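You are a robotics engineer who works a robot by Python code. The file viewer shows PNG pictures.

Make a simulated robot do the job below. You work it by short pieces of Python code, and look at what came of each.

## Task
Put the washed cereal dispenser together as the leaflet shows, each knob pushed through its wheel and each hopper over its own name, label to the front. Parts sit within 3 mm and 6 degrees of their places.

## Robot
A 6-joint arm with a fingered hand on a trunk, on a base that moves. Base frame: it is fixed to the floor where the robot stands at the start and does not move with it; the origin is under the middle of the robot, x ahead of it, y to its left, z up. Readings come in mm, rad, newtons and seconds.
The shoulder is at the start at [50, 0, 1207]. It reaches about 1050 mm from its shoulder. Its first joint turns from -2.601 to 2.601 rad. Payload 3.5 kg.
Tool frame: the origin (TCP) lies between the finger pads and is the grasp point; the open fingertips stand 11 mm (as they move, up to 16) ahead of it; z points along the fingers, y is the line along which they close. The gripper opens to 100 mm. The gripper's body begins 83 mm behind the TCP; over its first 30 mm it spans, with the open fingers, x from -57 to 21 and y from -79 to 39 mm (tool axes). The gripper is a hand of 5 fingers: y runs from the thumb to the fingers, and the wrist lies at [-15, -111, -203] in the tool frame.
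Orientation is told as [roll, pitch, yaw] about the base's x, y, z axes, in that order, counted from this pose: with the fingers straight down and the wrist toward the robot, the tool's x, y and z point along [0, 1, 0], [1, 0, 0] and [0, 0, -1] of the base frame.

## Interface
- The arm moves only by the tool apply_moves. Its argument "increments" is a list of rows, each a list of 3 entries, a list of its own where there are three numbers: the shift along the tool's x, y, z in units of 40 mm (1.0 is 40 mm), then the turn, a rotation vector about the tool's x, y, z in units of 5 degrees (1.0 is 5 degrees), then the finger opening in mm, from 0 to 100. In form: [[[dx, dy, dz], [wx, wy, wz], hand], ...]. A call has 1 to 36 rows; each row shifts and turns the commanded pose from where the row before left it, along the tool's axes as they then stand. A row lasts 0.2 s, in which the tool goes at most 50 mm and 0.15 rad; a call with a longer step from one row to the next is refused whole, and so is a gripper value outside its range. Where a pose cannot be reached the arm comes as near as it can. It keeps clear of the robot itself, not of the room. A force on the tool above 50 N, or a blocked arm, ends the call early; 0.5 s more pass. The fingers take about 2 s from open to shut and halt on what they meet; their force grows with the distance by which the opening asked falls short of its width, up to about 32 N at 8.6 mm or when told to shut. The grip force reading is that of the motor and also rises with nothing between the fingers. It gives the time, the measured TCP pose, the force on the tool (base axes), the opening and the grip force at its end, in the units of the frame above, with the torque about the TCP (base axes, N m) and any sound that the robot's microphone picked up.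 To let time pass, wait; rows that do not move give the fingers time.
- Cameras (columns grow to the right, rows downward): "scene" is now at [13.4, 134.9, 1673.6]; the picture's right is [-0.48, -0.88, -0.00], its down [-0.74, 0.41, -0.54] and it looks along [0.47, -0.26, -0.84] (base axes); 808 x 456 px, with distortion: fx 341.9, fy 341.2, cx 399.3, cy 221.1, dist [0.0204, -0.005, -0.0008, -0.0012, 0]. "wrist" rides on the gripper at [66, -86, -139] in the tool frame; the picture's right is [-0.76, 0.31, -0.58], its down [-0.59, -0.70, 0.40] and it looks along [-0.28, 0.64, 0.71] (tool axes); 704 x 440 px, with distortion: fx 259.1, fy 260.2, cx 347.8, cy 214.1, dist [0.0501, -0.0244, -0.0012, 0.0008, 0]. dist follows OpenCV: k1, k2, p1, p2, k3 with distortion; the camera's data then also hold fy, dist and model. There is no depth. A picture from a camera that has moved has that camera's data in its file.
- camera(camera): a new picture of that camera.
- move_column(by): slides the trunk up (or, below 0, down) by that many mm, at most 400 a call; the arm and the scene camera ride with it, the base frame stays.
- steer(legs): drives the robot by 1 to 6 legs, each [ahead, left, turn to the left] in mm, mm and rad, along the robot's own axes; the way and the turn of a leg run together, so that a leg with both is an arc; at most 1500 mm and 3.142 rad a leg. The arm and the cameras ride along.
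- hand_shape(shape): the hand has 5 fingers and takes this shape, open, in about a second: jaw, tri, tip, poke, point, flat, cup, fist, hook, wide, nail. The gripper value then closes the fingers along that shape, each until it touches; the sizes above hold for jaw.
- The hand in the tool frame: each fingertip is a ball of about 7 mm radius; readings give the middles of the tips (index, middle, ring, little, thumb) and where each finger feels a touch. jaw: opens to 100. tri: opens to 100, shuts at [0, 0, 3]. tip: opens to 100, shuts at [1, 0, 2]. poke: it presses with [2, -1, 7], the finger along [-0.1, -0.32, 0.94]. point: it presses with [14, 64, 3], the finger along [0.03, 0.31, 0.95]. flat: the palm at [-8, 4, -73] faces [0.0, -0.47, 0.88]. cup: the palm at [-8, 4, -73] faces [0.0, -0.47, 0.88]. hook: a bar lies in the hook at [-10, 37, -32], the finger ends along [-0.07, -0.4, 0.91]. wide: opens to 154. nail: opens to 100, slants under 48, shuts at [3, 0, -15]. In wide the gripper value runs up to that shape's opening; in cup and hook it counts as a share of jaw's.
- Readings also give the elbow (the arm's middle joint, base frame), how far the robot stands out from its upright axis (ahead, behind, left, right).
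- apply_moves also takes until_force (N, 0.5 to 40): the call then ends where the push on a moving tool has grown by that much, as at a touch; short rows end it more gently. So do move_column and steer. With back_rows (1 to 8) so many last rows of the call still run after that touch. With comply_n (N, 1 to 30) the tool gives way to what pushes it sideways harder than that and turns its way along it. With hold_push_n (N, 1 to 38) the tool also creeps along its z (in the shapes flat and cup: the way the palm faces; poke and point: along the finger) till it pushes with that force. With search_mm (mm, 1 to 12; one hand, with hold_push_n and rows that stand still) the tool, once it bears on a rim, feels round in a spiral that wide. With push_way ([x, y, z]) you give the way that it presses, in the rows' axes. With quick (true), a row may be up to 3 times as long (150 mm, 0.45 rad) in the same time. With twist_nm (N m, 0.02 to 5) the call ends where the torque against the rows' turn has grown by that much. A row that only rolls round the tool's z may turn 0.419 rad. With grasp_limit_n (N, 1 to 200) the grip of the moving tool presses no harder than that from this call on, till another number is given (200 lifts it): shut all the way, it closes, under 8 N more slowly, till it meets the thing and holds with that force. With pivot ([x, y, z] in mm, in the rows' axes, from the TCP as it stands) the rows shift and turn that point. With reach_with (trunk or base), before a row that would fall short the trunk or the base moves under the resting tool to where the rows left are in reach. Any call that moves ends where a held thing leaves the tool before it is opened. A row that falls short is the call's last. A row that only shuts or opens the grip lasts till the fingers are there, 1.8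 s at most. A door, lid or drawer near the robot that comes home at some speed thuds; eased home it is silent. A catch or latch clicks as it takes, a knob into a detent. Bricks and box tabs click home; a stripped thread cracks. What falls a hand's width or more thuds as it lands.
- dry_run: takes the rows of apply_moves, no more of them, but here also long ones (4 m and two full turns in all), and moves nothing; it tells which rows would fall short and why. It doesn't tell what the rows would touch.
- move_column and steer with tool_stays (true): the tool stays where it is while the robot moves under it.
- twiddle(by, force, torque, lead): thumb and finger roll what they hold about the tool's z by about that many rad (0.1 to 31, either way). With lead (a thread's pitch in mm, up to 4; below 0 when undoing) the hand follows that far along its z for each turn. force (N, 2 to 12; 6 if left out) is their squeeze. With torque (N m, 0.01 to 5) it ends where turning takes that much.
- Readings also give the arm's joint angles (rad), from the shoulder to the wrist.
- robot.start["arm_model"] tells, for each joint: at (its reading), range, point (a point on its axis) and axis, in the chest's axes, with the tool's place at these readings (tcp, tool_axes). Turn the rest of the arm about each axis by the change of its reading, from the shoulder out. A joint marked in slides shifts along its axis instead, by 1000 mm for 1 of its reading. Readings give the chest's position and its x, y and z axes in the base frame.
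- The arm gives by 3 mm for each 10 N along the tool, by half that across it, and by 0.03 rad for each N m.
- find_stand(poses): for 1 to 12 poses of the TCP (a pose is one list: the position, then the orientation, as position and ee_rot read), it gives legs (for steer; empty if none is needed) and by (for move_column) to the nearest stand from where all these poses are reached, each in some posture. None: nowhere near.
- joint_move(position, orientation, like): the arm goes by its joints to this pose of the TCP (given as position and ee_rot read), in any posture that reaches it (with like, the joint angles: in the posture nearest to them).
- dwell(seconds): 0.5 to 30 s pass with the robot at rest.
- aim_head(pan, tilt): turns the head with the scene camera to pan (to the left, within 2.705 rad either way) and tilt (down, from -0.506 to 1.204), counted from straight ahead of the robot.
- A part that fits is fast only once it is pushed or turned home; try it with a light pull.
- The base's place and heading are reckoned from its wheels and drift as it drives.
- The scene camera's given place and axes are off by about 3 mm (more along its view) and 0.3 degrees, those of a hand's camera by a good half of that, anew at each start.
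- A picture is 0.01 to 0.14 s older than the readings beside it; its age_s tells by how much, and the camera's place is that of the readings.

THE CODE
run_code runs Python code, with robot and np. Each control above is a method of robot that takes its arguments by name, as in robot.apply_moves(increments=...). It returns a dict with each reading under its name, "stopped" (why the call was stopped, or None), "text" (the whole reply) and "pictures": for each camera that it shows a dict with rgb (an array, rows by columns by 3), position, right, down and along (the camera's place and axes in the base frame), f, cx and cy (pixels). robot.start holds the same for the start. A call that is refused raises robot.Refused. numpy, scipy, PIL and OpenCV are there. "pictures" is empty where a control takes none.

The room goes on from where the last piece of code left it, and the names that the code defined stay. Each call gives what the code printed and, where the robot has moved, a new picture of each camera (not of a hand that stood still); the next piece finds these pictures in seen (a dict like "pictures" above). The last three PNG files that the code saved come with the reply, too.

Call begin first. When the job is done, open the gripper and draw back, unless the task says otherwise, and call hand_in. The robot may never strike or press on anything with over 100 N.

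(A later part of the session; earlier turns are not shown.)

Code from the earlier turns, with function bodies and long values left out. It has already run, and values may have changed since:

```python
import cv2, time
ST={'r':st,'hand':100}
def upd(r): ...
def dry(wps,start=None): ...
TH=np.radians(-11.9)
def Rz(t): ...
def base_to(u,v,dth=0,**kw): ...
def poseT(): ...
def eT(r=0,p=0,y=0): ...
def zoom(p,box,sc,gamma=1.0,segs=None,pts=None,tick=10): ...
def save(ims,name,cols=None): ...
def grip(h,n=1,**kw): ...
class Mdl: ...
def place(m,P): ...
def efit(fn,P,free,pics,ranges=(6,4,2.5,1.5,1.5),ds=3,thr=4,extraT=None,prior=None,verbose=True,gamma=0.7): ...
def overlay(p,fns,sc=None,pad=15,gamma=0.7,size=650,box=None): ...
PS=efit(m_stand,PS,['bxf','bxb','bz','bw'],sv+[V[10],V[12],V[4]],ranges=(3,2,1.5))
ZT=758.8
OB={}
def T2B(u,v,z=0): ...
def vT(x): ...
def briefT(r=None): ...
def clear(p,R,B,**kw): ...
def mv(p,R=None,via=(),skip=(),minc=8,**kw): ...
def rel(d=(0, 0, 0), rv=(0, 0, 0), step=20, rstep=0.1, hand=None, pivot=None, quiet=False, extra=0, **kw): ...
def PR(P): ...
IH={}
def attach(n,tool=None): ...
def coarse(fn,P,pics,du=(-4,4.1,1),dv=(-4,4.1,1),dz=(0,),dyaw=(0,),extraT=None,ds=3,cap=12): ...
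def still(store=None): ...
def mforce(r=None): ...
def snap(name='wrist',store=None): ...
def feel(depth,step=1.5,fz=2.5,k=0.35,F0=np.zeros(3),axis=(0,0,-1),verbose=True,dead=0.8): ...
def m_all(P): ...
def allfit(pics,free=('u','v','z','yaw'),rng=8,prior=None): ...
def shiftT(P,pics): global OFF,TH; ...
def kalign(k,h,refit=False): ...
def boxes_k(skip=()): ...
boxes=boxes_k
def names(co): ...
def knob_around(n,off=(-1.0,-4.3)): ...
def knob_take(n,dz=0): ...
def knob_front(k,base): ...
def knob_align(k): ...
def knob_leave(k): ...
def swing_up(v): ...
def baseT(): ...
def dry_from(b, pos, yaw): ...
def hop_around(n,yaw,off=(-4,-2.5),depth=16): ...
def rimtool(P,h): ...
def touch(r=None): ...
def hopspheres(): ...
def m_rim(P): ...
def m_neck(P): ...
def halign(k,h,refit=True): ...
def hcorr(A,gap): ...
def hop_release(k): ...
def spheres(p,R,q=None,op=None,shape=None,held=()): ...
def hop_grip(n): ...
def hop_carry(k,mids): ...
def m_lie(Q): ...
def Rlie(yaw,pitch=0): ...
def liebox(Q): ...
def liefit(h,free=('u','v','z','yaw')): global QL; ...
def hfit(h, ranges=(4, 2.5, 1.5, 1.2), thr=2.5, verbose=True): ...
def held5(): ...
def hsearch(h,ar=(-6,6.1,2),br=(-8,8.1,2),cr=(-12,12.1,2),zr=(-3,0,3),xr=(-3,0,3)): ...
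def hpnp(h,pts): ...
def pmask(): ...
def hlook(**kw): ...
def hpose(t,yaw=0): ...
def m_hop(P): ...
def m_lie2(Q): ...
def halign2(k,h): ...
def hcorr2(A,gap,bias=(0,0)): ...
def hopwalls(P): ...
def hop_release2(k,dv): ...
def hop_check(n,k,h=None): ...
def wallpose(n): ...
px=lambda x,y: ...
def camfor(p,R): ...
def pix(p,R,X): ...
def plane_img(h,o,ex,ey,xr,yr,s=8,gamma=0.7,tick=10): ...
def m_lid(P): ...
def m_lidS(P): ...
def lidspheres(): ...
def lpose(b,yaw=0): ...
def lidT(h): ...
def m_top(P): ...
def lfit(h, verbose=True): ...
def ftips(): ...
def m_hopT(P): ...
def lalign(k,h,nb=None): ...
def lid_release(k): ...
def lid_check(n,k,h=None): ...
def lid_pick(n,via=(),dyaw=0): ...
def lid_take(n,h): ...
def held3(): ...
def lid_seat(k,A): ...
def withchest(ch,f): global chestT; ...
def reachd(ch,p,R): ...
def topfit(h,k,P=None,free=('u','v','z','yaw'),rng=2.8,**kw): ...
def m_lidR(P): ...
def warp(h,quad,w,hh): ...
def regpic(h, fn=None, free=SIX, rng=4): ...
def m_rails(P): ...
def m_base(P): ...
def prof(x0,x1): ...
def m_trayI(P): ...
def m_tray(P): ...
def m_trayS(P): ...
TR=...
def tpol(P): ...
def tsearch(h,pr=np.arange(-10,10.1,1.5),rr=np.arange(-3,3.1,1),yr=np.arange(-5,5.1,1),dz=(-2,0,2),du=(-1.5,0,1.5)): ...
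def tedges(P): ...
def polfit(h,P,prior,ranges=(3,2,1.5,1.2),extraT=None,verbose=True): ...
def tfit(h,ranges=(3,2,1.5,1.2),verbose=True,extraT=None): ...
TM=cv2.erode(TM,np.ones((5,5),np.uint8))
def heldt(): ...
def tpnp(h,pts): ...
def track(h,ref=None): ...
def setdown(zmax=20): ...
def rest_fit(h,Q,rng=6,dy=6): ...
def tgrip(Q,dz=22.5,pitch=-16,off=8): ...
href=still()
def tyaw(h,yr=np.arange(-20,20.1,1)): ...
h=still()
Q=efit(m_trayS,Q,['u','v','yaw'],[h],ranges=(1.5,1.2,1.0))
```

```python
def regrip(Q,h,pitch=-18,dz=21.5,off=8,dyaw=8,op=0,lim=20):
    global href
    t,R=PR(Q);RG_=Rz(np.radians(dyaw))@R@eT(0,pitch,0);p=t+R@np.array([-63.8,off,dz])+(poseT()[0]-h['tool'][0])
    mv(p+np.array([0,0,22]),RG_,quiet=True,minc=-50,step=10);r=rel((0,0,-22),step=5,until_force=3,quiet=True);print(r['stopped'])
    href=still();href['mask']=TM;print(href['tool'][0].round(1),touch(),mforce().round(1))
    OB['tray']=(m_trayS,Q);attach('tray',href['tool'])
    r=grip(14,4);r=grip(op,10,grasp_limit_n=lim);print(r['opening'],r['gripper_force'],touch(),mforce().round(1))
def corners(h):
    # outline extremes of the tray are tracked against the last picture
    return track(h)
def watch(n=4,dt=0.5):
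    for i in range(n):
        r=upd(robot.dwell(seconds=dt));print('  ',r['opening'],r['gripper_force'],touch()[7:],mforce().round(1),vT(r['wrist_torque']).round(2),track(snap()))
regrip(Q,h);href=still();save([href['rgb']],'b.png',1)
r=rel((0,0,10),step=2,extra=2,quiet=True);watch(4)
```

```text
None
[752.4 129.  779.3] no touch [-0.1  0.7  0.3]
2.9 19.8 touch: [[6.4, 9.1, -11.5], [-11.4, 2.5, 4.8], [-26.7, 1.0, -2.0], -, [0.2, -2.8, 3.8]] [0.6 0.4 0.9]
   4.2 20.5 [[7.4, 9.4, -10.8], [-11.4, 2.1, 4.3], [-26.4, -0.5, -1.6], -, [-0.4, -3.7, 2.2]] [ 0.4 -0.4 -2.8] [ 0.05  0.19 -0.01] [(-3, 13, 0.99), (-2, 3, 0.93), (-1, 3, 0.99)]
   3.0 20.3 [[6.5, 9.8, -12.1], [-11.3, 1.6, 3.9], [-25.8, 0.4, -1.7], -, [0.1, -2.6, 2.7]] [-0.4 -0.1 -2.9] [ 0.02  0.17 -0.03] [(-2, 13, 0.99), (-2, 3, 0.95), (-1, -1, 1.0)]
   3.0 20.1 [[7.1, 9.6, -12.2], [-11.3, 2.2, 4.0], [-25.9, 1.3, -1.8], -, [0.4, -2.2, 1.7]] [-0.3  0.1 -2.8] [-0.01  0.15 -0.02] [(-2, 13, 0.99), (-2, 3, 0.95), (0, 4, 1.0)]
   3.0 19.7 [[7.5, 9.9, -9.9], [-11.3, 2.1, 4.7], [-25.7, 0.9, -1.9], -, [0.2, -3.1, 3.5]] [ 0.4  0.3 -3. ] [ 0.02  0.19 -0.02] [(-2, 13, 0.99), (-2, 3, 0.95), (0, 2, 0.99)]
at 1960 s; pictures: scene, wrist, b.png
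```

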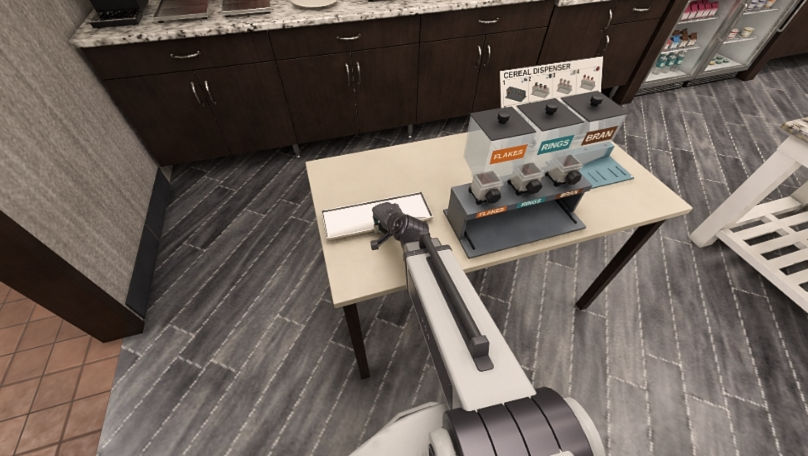

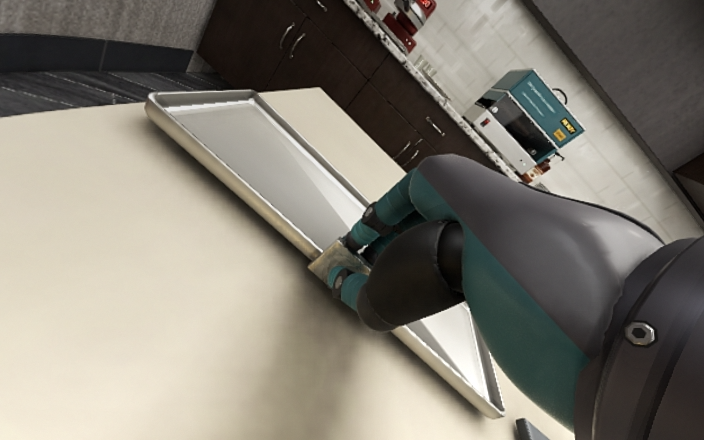

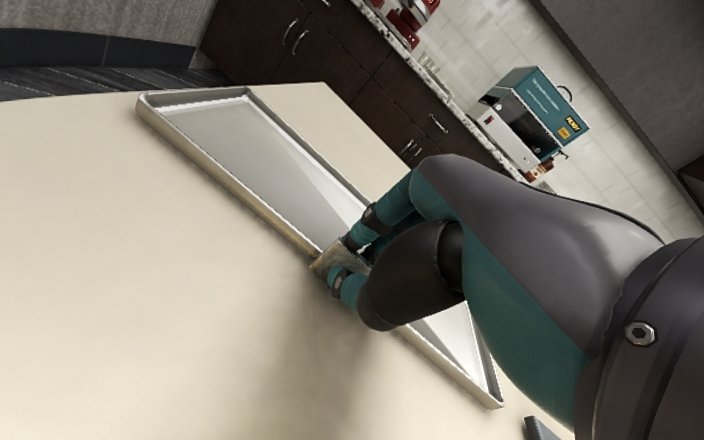

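```python
def setref(h,pts):
    global href,TPTS
    href=h;TPTS=pts
def track(h,ref=None):
    ref=ref or href;out=[]
    for (x,y),s in TPTS:
        g0=cv2.cvtColor(ref['rgb'],cv2.COLOR_RGB2GRAY);g1=cv2.cvtColor(h['rgb'],cv2.COLOR_RGB2GRAY);T_=g0[y-s:y+s,x-s:x+s];x0,y0=max(0,x-50),max(0,y-40)
        m=cv2.matchTemplate(g1[y0:y+40,x0:x+50],T_,cv2.TM_CCOEFF_NORMED);k=np.unravel_index(m.argmax(),m.shape);out.append((int(k[1]+x0+s-x),int(k[0]+y0+s-y),round(float(m.max()),2)))
    return out
setref(snap(),[((162,104),11),((250,102),10),((492,405),12)])
def tstate():
    r=ST['r'];tk=track(snap());print('  ',r['opening'],r['gripper_force'],touch()[7:],mforce().round(1),tk);return tk
for d in ((0,0,4),(50,0,0),(-50,0,0),(0,15,0),(0,-15,0),(40,10,0),(-40,-10,0)):
    r=rel(d,step=5,extra=3,quiet=True);tk=tstate()
    if abs(tk[0][0])>20 or touch().count('[')<4: print('stop');break
```

```text
2.9 20.2 [[6.6, 9.4, -10.8], [-12.2, 1.6, 4.5], [-25.7, 0.5, -2.0], -, [-0.7, -2.8, 3.8]] [-0.1  0.5 -3. ] [(-2, 1, 0.98), (-2, 0, 0.96), (0, -2, 0.93)]
   2.9 20.4 [[6.3, 9.0, -9.6], [-9.9, 2.0, 4.4], [-26.0, 1.6, -1.2], -, [-1.2, -2.6, 4.2]] [ 0.1  0.  -2.6] [(-3, 1, 0.94), (-3, 0, 0.96), (0, -3, 0.93)]
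   2.5 19.8 [[7.2, 9.7, -9.9], [-11.1, 1.8, 4.2], [-27.4, 1.1, -2.8], -, [-1.0, -3.8, 4.3]] [-0.5  0.  -2.6] [(-5, 3, 0.96), (-4, 1, 0.96), (1, -4, 0.89)]
   2.5 20.2 [[7.8, 10.6, -9.5], [-10.8, 1.8, 3.2], [-27.2, 1.1, -2.4], -, [-1.0, -2.9, 4.1]] [-0.1  0.1 -2.9] [(-5, 3, 0.91), (-4, 2, 0.94), (1, -5, 0.89)]
   2.5 19.9 [[6.3, 9.9, -10.1], [-10.8, 1.8, 3.6], [-27.1, 1.1, -1.7], -, [-1.1, -2.6, 3.5]] [-0. -0. -3.] [(-4, 4, 0.96), (-4, 2, 0.95), (1, -5, 0.91)]
   2.5 20.0 [[7.2, 9.9, -9.7], [-11.2, 2.1, 4.0], [-27.3, 1.1, -2.6], -, [-0.6, -2.5, 4.1]] [-0.4  0.1 -3. ] [(-5, 4, 0.94), (-5, 2, 0.93), (1, -5, 0.91)]
   4.0 20.0 [[7.8, 8.6, -9.3], [-10.9, 2.1, 4.3], [-26.4, 0.4, -2.6], -, [-0.9, -2.5, 4.0]] [-0.2  0.1 -2.9] [(-8, 4, 0.95), (-7, 0, 0.96), (0, -8, 0.89)]
at 1975 s; pictures: scene, wrist
```

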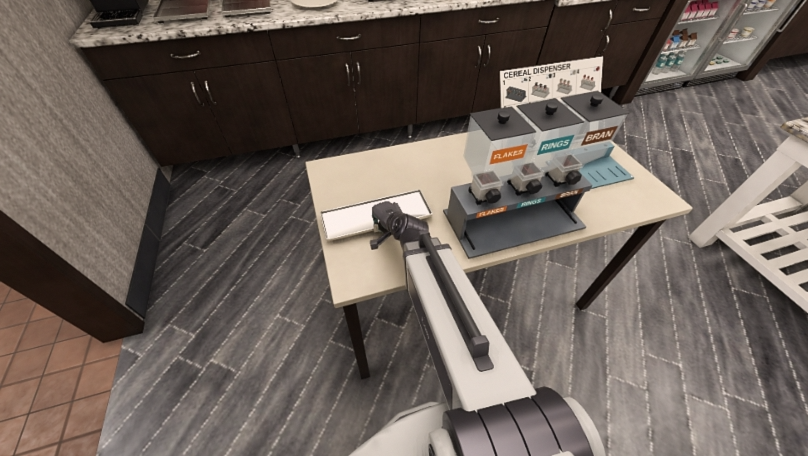

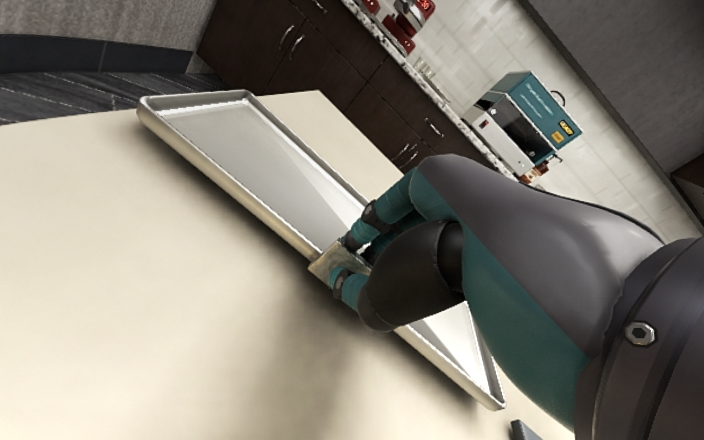

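```python
h1=snap();t1=ST['r']['time']
for k in range(2):
  for d in ((110,0,0),(0,-0,15),(0,20,0),(-110,0,0),(0,-20,-15)):
    r=rel(d,step=8,extra=2,quiet=True);tk=tstate()
    if abs(tk[0][0])>28 or touch().count('[')<4: raise RuntimeError('stop')
upd(robot.dwell(seconds=10));tstate();h2=snap();print(ST['r']['time']-t1)
save([zoom(x,(295,215,385,305),8,0.8,tick=0) for x in (href,h2)],'a.png',2)
```

```text
3.9 19.6 [[6.9, 10.0, -9.9], [-10.5, 2.0, 3.2], [-26.7, 1.0, -2.3], -, [0.5, -3.3, 4.1]] [ 0.1  0.1 -3. ] [(-5, 3, 0.95), (-5, 2, 0.93), (0, -5, 0.92)]
   3.8 20.0 [[6.4, 10.4, -10.4], [-10.4, 2.5, 3.6], [-26.8, 0.8, -1.9], -, [-1.4, -3.0, 3.5]] [-0.   0.1 -3. ] [(-4, 4, 0.92), (-4, 3, 0.91), (1, -4, 0.88)]
   4.2 20.0 [[7.1, 9.0, -9.9], [-9.6, 1.5, 4.0], [-26.1, 0.4, -1.9], -, [0.0, -3.4, 3.9]] [-0.1 -0.1 -3. ] [(-2, 3, 0.88), (-2, 2, 0.94), (1, -1, 0.88)]
   4.2 20.1 [[6.8, 8.7, -10.2], [-10.6, 1.6, 3.0], [-25.5, 1.0, -2.8], -, [0.3, -2.9, 4.8]] [-0.5  0.5 -3.4] [(-2, 3, 0.89), (-2, 2, 0.96), (1, -1, 0.88)]
   0.6 20.1 [[7.6, 9.3, -9.2], [-9.4, 2.7, 3.4], [-26.3, 1.6, -1.9], -, [-0.5, -3.1, 3.6]] [-0.2 -0.4 -2.9] [(-14, 8, 0.93), (-11, 2, 0.95), (2, -12, 0.87)]
   2.1 20.0 [[8.0, 8.5, -8.6], [-10.1, 2.0, 2.4], [-27.0, 0.9, -2.2], -, [-0.2, -3.2, 4.5]] [-0.1  0.2 -2.9] [(-7, 9, 0.95), (-7, 6, 0.89), (4, -5, 0.88)]
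   2.1 20.3 [[6.6, 9.0, -8.9], [-10.1, 3.4, 2.8], [-27.5, 2.8, -1.5], -, [0.7, -3.1, 4.4]] [-0.2  0.2 -2.6] [(-9, 8, 0.93), (40, 0, 0.9), (2, -8, 0.87)]
   2.1 20.1 [[6.3, 8.8, -8.7], [-10.2, 2.2, 2.4], [-27.4, 1.4, -1.6], -, [0.1, -3.4, 3.8]] [ 0.   0.1 -2.7] [(-9, 8, 0.9), (-9, 5, 0.89), (2, -8, 0.87)]
   2.2 20.1 [[7.2, 9.0, -9.0], [-10.2, 3.0, 3.0], [-26.8, 1.8, -1.3], -, [0.5, -3.5, 3.6]] [-0.3 -0.1 -3. ] [(-9, 8, 0.86), (-9, 5, 0.92), (1, -8, 0.84)]
   4.1 20.3 [[6.7, 8.1, -8.5], [-11.2, 2.2, 2.7], [-26.9, 1.1, -3.0], -, [-0.1, -3.5, 4.8]] [-0.  -0.2 -2.8] [(-7, 5, 0.96), (-6, 3, 0.94), (0, -7, 0.89)]
   1.2 20.2 [[5.6, 9.8, -8.9], [-9.6, 2.6, 2.8], [-26.6, -0.2, -1.4], -, [-1.3, -2.2, 4.1]] [ 0.  0. -3.] [(-2, 6, 0.98), (-2, 4, 0.96), (2, 0, 0.9)]
30.5
at 2005 s; pictures: scene, wrist, a.png
```

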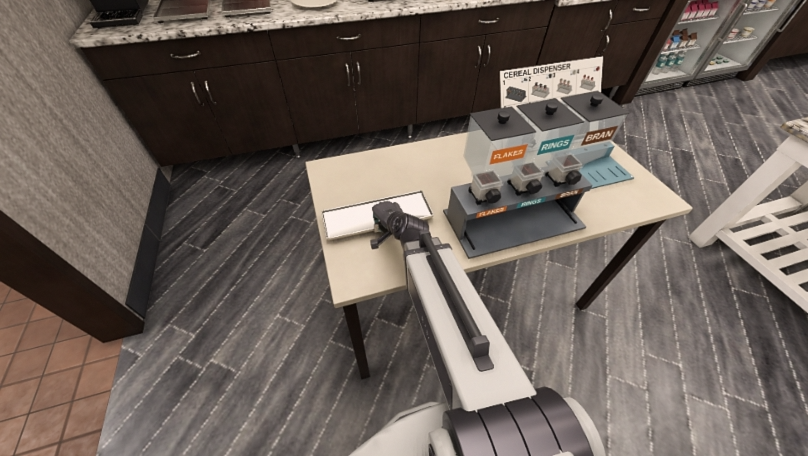

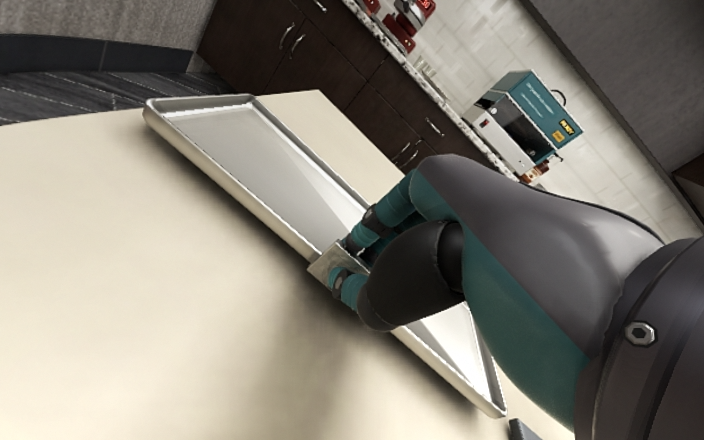

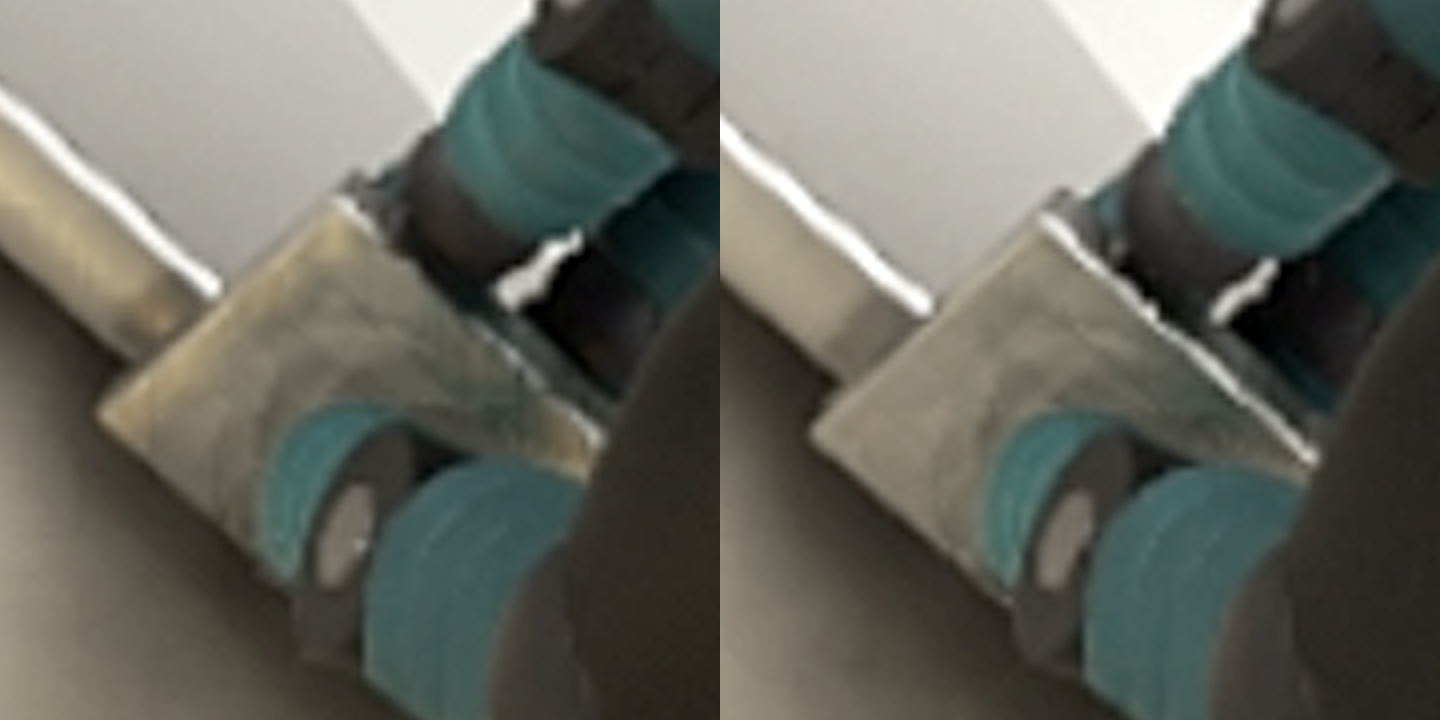

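```python
r=rel((0,0,-7),step=2,extra=2,quiet=True,until_force=2.5);print(feel(14,step=1,fz=2.4,F0=np.array([0,0,-2.95]),dead=3,verbose=False),poseT()[0].round(1),mforce().round(1),touch())
r=grip(26,6);print(touch());IH.clear()
rel((0,0,32),step=8,quiet=True,until_force=2);rel((30,0,40),quiet=True)
base_to(-195,110)
hs=snap('scene');P=coarse(m_all,PS,[hs],(-16,16.1,1.5),(-16,16.1,1.5),dyaw=(-1,0,1));P=efit(m_all,P,['u','v','yaw'],[hs],ranges=(2.5,1.5,1.2));shiftT(P,[hs]);print(baseT());briefT()
mv((755,128,822),eT(0,-18,4),quiet=True);h=still()
Q=dict(TR,u=815,v=120,z=ZT,yaw=0,rx=0,ry=0);Q=coarse(m_trayS,Q,[h],(-10,10.1,1),(-10,10.1,1),dyaw=tuple(np.arange(-5,5.1,1)));Q=efit(m_trayS,Q,['u','v','yaw'],[h],ranges=(1.5,1.2,1.0))
save([overlay(h,m_trayS(Q),size=1000,gamma=1.3)],'a.png',1)
```

```text
(7, False) [749.2 128.4 782.4] [0.7 0.4 0.3] touch: [[5.8, 8.1, -9.1], [-11.3, 1.3, 3.4], [-27.2, 1.0, -2.1], -, [-0.7, -2.7, 4.1]]
no touch
base [-193.91  108.32    0.  ] 0.09407494179730189 None
{'u': 689.9, 'v': -296.0, 'yaw': -0.3} n 1131 med 0.34 in 0.71
[-199.54  106.48]
T [518.7 109.9 854. ] rpy [  0.2 -18.3   8.7] F [-1.6  0.2  0.7] Tq [ 0.01  0.   -0.02] op 27.9 gf 0.0 q [ 0.08  1.38  0.    0.04  0.43 -0.46 -0.52] 
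{'u': 814.1, 'v': 119.8, 'yaw': -0.2} n 143 med 0.34 in 0.79
at 2024 s; pictures: scene, wrist, a.png
```

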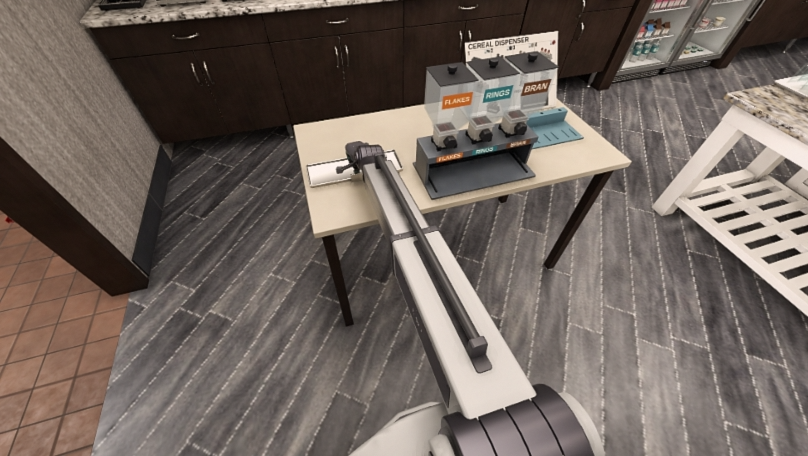

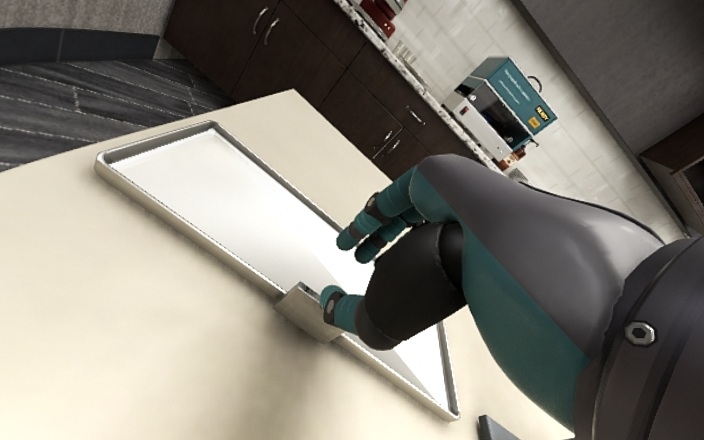

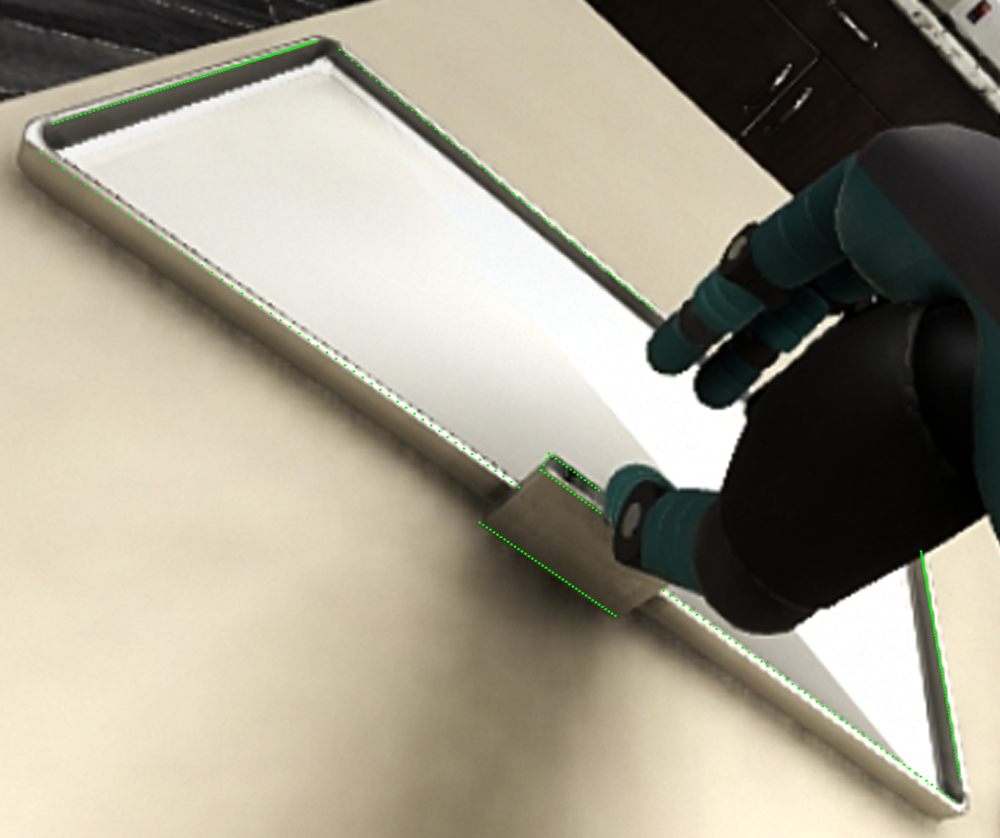

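```python
RG=eT(0,-18,9)
mv((500,-285.5,830),RG,via=[((500,128,830),RG)],quiet=True);h=still();briefT()
def m_full(P):
    S1,T1=m_all(P);S2,T2=m_rails(dict(P,ri=172.4,ro=177.4,r0=-87.5,sx=39,rh=7.3,bz=-127.3));return np.vstack([S1,S2]),np.vstack([T1,T2])
PS['bz']=-127.3;PS['bxf']=-108.8
P=coarse(m_full,PS,[h],(-6,6.1,1),(-6,6.1,1));P=efit(m_full,P,['u','v','z','yaw'],[h],ranges=(2.5,1.5,1.2),gamma=0.5);shiftT(P,[h])
save([overlay(h,m_full(dict(PS,z=P['z'])),size=1100,gamma=0.6)],'a.png',1)
for u_,z_ in ((597,793),(597,805),(580,815),(560,822)):
    print(u_,z_,[clear(np.array([u_,-285.5,z_]),RG,[b for b in boxes() if b[0] not in('table','standbase')],op=o) for o in (6,26)])
print(dry([(T2B(597,-285.5,793),Rz(TH)@RG)]))
```

```text
T [ 499.1 -286.8  828. ] rpy [  0.3 -17.6   9. ] F [-0.8 -0.5 -0.7] Tq [ 0.02 -0.03 -0.02] op 28.0 gf 0.0 q [ 0.73  1.39  0.    0.18  0.93 -0.91 -1.3 ] 
    mean force: [-0.09, -0.02, 0.46]
{'u': 684.9, 'v': -292.5, 'z': 898.8, 'yaw': 0.3} n 663 med 0.31 in 0.76
597 793 [(11.2, 'standtop', [-42.0, 28.0, -72.0]), (11.2, 'standtop', [-42.0, 28.0, -72.0])]
597 805 [(10.4, 'standtop', [-28.0, 30.0, -56.0]), (7.4, 'standtop', [-28.0, 33.0, -56.0])]
580 815 [(25.9, 'standtop', [-28.0, 28.0, -40.0]), (20.0, 'standtop', [-28.0, 34.0, -40.0])]
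560 822 [(43.8, 'standtop', [-28.0, 28.0, -40.0]), (38.0, 'standtop', [-28.0, 34.0, -40.0])]
every row is in reach
at 2030 s; pictures: scene, wrist, a.png
```

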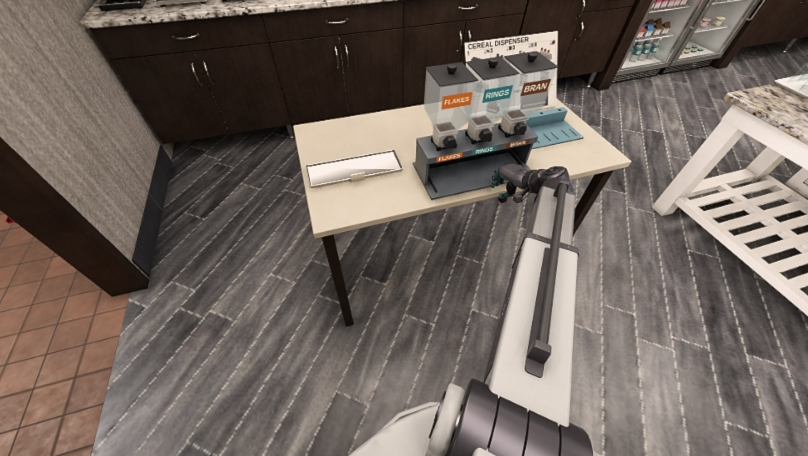

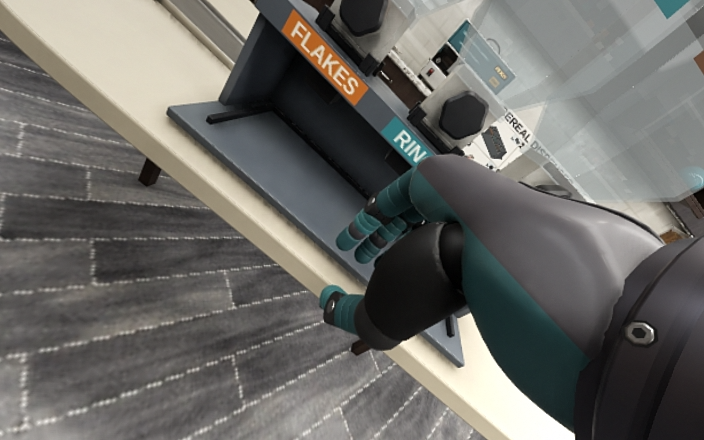

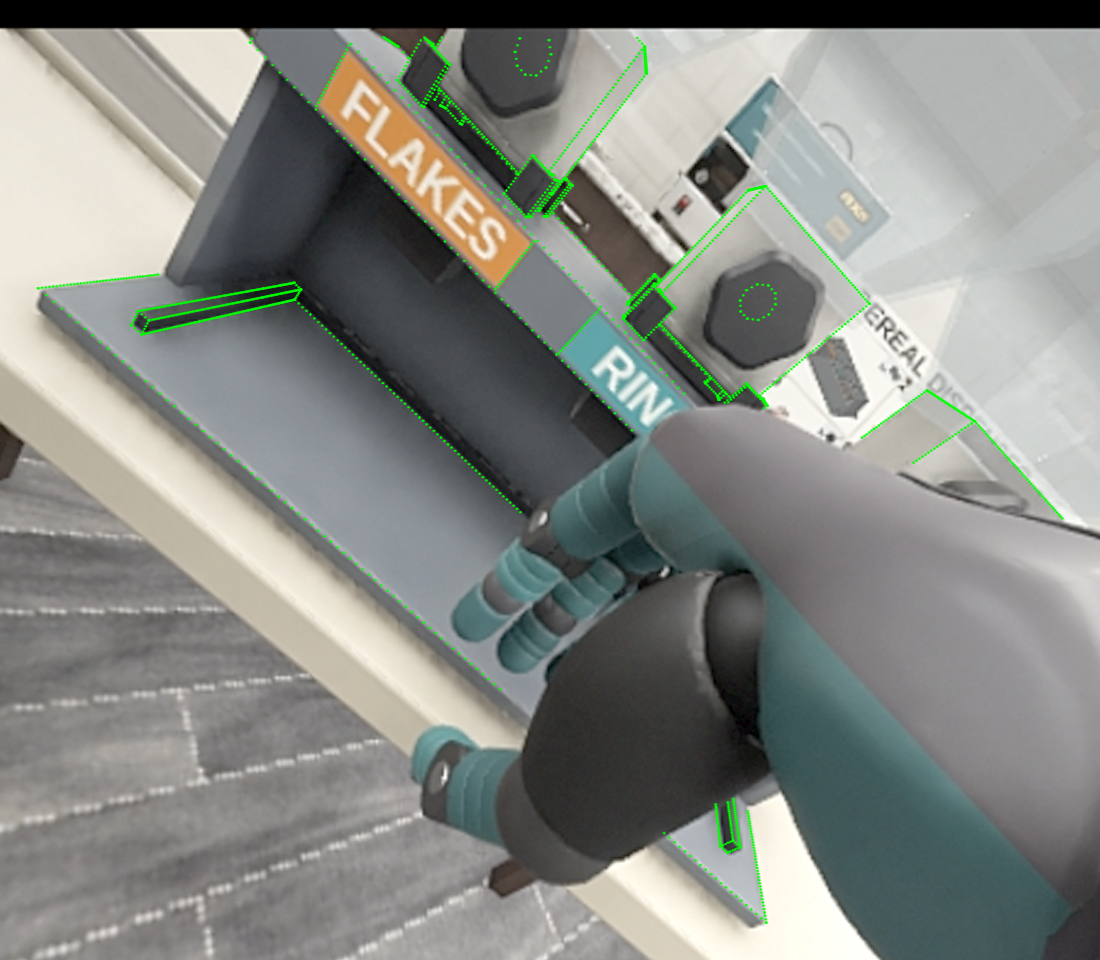

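```python
mv((753,128,822),eT(0,-18,4),via=[((500,128,835),RG),((700,128,840),eT(0,-18,4))],quiet=True);h=still()
Q=coarse(m_trayS,Q,[h],(-5,5.1,0.6),(-5,5.1,0.6),dyaw=(-1,-0.5,0,0.5,1));Q=efit(m_trayS,Q,['u','v','z','yaw'],[h],ranges=(1.5,1.2,1.0),prior=dict(z=0.5))
save([overlay(h,m_trayS(Q),size=900,gamma=1.3)],'b.png',1)
def m_trayO(P):
    m=Mdl();a_,b_,z=P['ao'],P['bo'],P['ho'];x0,x1,tw,th=P['tx']-3,P['tx']+3,P['tw'],P['th']
    m.S+=[((b_,-160,z),(b_,160,z))]+[((-50,s*a_,z),(50,s*a_,z)) for s in (-1,1)]+[((-P['bb'],s*32,0.5),(-P['bb'],s*160,0.5)) for s in (-1,1)]+[((-P['b'],s*40,P['hr']),(-P['b'],s*160,P['hr'])) for s in (-1,1)]
    m.S+=[((x0,-tw,0.3),(x0,tw,0.3)),((x0,tw,1),(x0,tw,th-1)),((x0,-tw,th-0.5),(x0,tw,th-0.5))]
    m.cap(m.rect(-55,55,-165,165,2));return place(m,P)
t,R=PR(Q);RG_=Rz(np.radians(8))@R@eT(0,-18,0);p=t+R@np.array([-63.8,7.5,20.8])+(poseT()[0]-h['tool'][0])
mv(p+np.array([0,0,22]),RG_,quiet=True,minc=-50,step=10);r=rel((0,0,-22),step=5,until_force=3,quiet=True);print(r['stopped'])
h0=still();h0['mask']=TM;print(h0['tool'][0].round(1),touch(),mforce().round(1))
Q0=efit(m_trayS,Q,['u','v','z','yaw'],[h0],ranges=(1.5,1.2,1.0),prior=dict(z=0.5,u=1,v=1));Q0.update(ao=169.8,bo=59.3,ho=13.2,bb=59)
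QO=efit(m_trayO,Q0,['ao','bo','bb'],[h0],ranges=(1.2,1.0),prior=dict(ao=0.5,bo=0.5,bb=0.7))
save([overlay(h0,m_trayO(QO),size=1200,gamma=1.2)],'a.png',1)
```

```text
{'u': 814.8, 'v': 117.9, 'z': 758.6, 'yaw': -1.0} n 128 med 0.12 in 0.95
None
[750.4 125.6 778.7] no touch [-0.1 -0.1  0. ]
{'u': 815.1, 'v': 120.0, 'z': 757.4, 'yaw': -1.1} n 81 med 0.19 in 0.94
{'ao': 169.9, 'bo': 57.0, 'bb': 58.4} n 193 med 0.21 in 0.88
at 2038 s; pictures: scene, wrist, b.png, a.png
```

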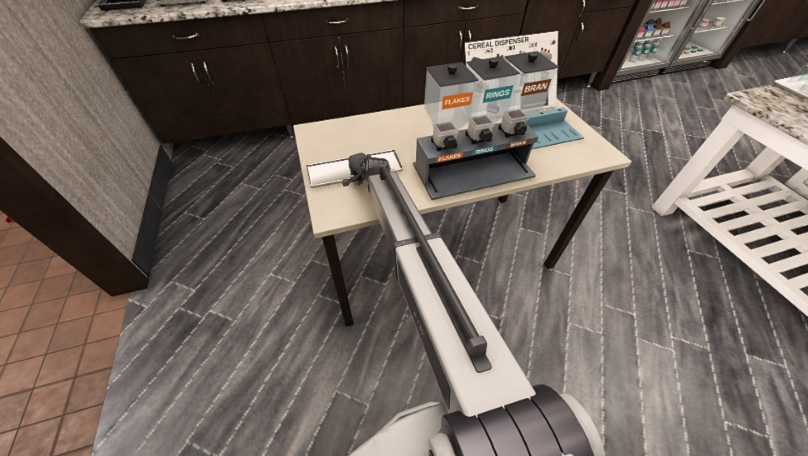

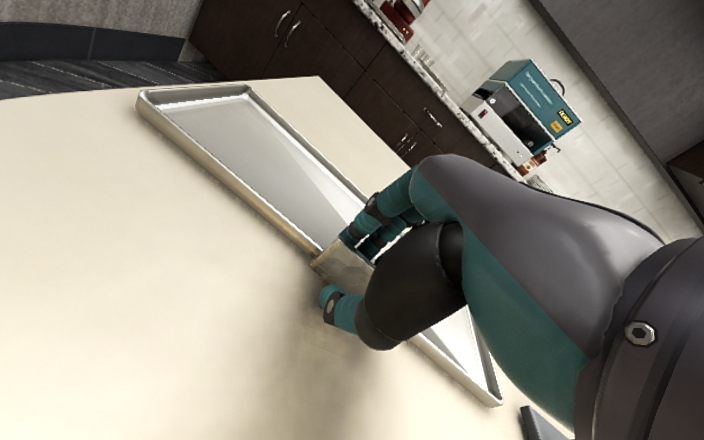

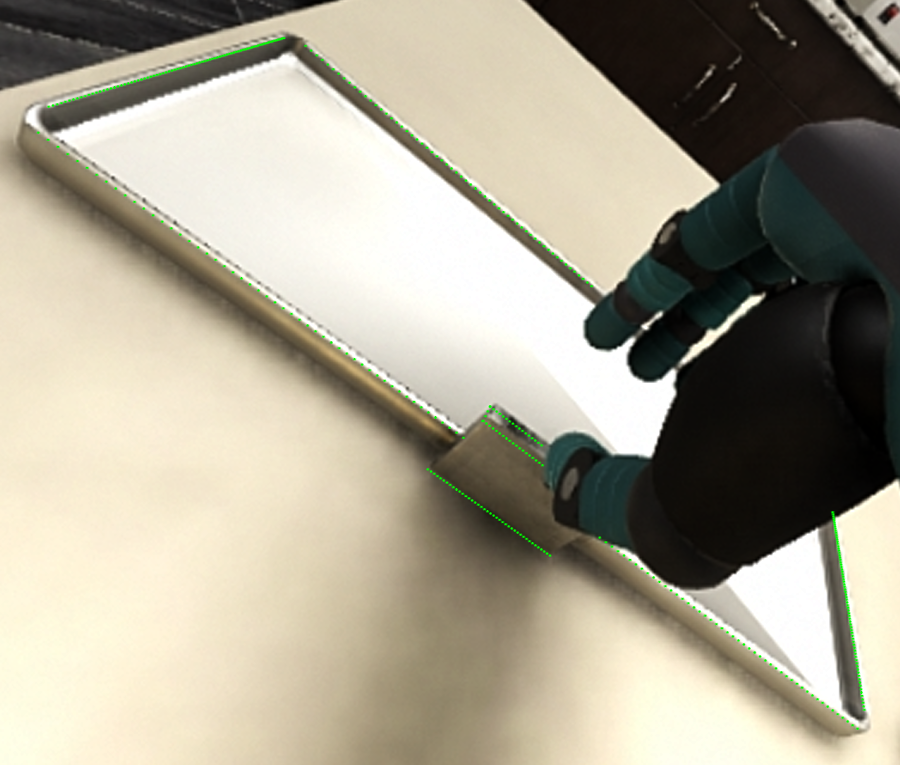

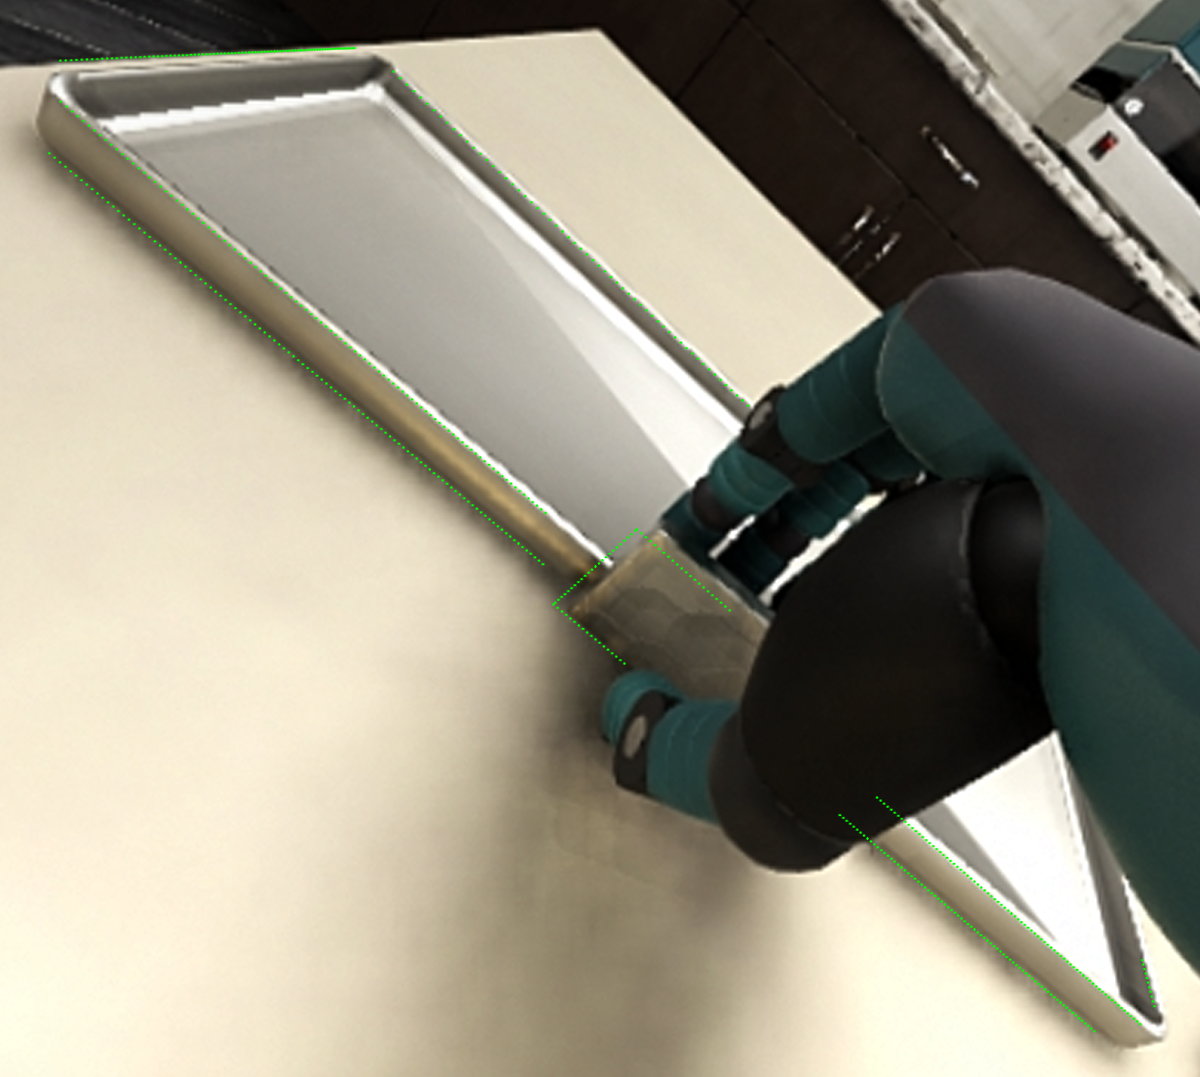

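```python
Q0.update(v=117.3,tw=24.2,ao=169.8,bo=59.3,bb=58.5)
QO=efit(m_trayO,Q0,['u','v','z','yaw'],[h0],ranges=(1.2,1.0),prior=dict(z=0.5,u=1,v=1))
save([overlay(h0,m_trayO(QO),size=1100,gamma=1.2)],'b.png',1)
OB['tray']=(m_trayO,QO);attach('tray',h0['tool']);TABT=IH['t']+IH['R']@np.array([-63,0,32.]);print(TABT.round(1))
r=grip(14,4);r=grip(0,10,grasp_limit_n=20);print(r['opening'],r['gripper_force'],touch(),mforce().round(1))
r=rel((0,0,15),step=2,extra=3,quiet=True);h=still();h['mask']=TM;setref(h,[((158,102),11),((248,100),10),((492,400),12)]);tstate()
Pq=tsearch(h,pr=np.arange(-5,5.1,1),rr=np.arange(-3,3.1,1),yr=np.arange(-5,5.1,1),dz=(-1,0,1),du=(-1,0,1)) if False else None
save([zoom(h,(120,70,530,430),3,1.1,tick=20)],'a.png',1)
```

```text
{'u': 815.4, 'v': 118.0, 'z': 757.2, 'yaw': -1.1} n 189 med 0.23 in 0.85
[-6.6  4.3 -9.6]
7.9 20.3 touch: [[6.3, 8.1, -11.6], [-10.4, 2.5, 2.4], [-27.8, 0.7, -1.1], -, [0.5, -2.7, 3.0]] [0.5 0.3 0.3]
   7.3 20.3 [[6.4, 9.1, -12.7], [-10.0, 1.8, 1.3], [-27.2, 0.4, -1.2], -, [0.3, -3.2, 3.2]] [ 0.2  0.2 -3. ] [(0, 0, 1.0), (0, 0, 0.98), (0, 0, 1.0)]
at 2045 s; pictures: scene, wrist, b.png, a.png
```

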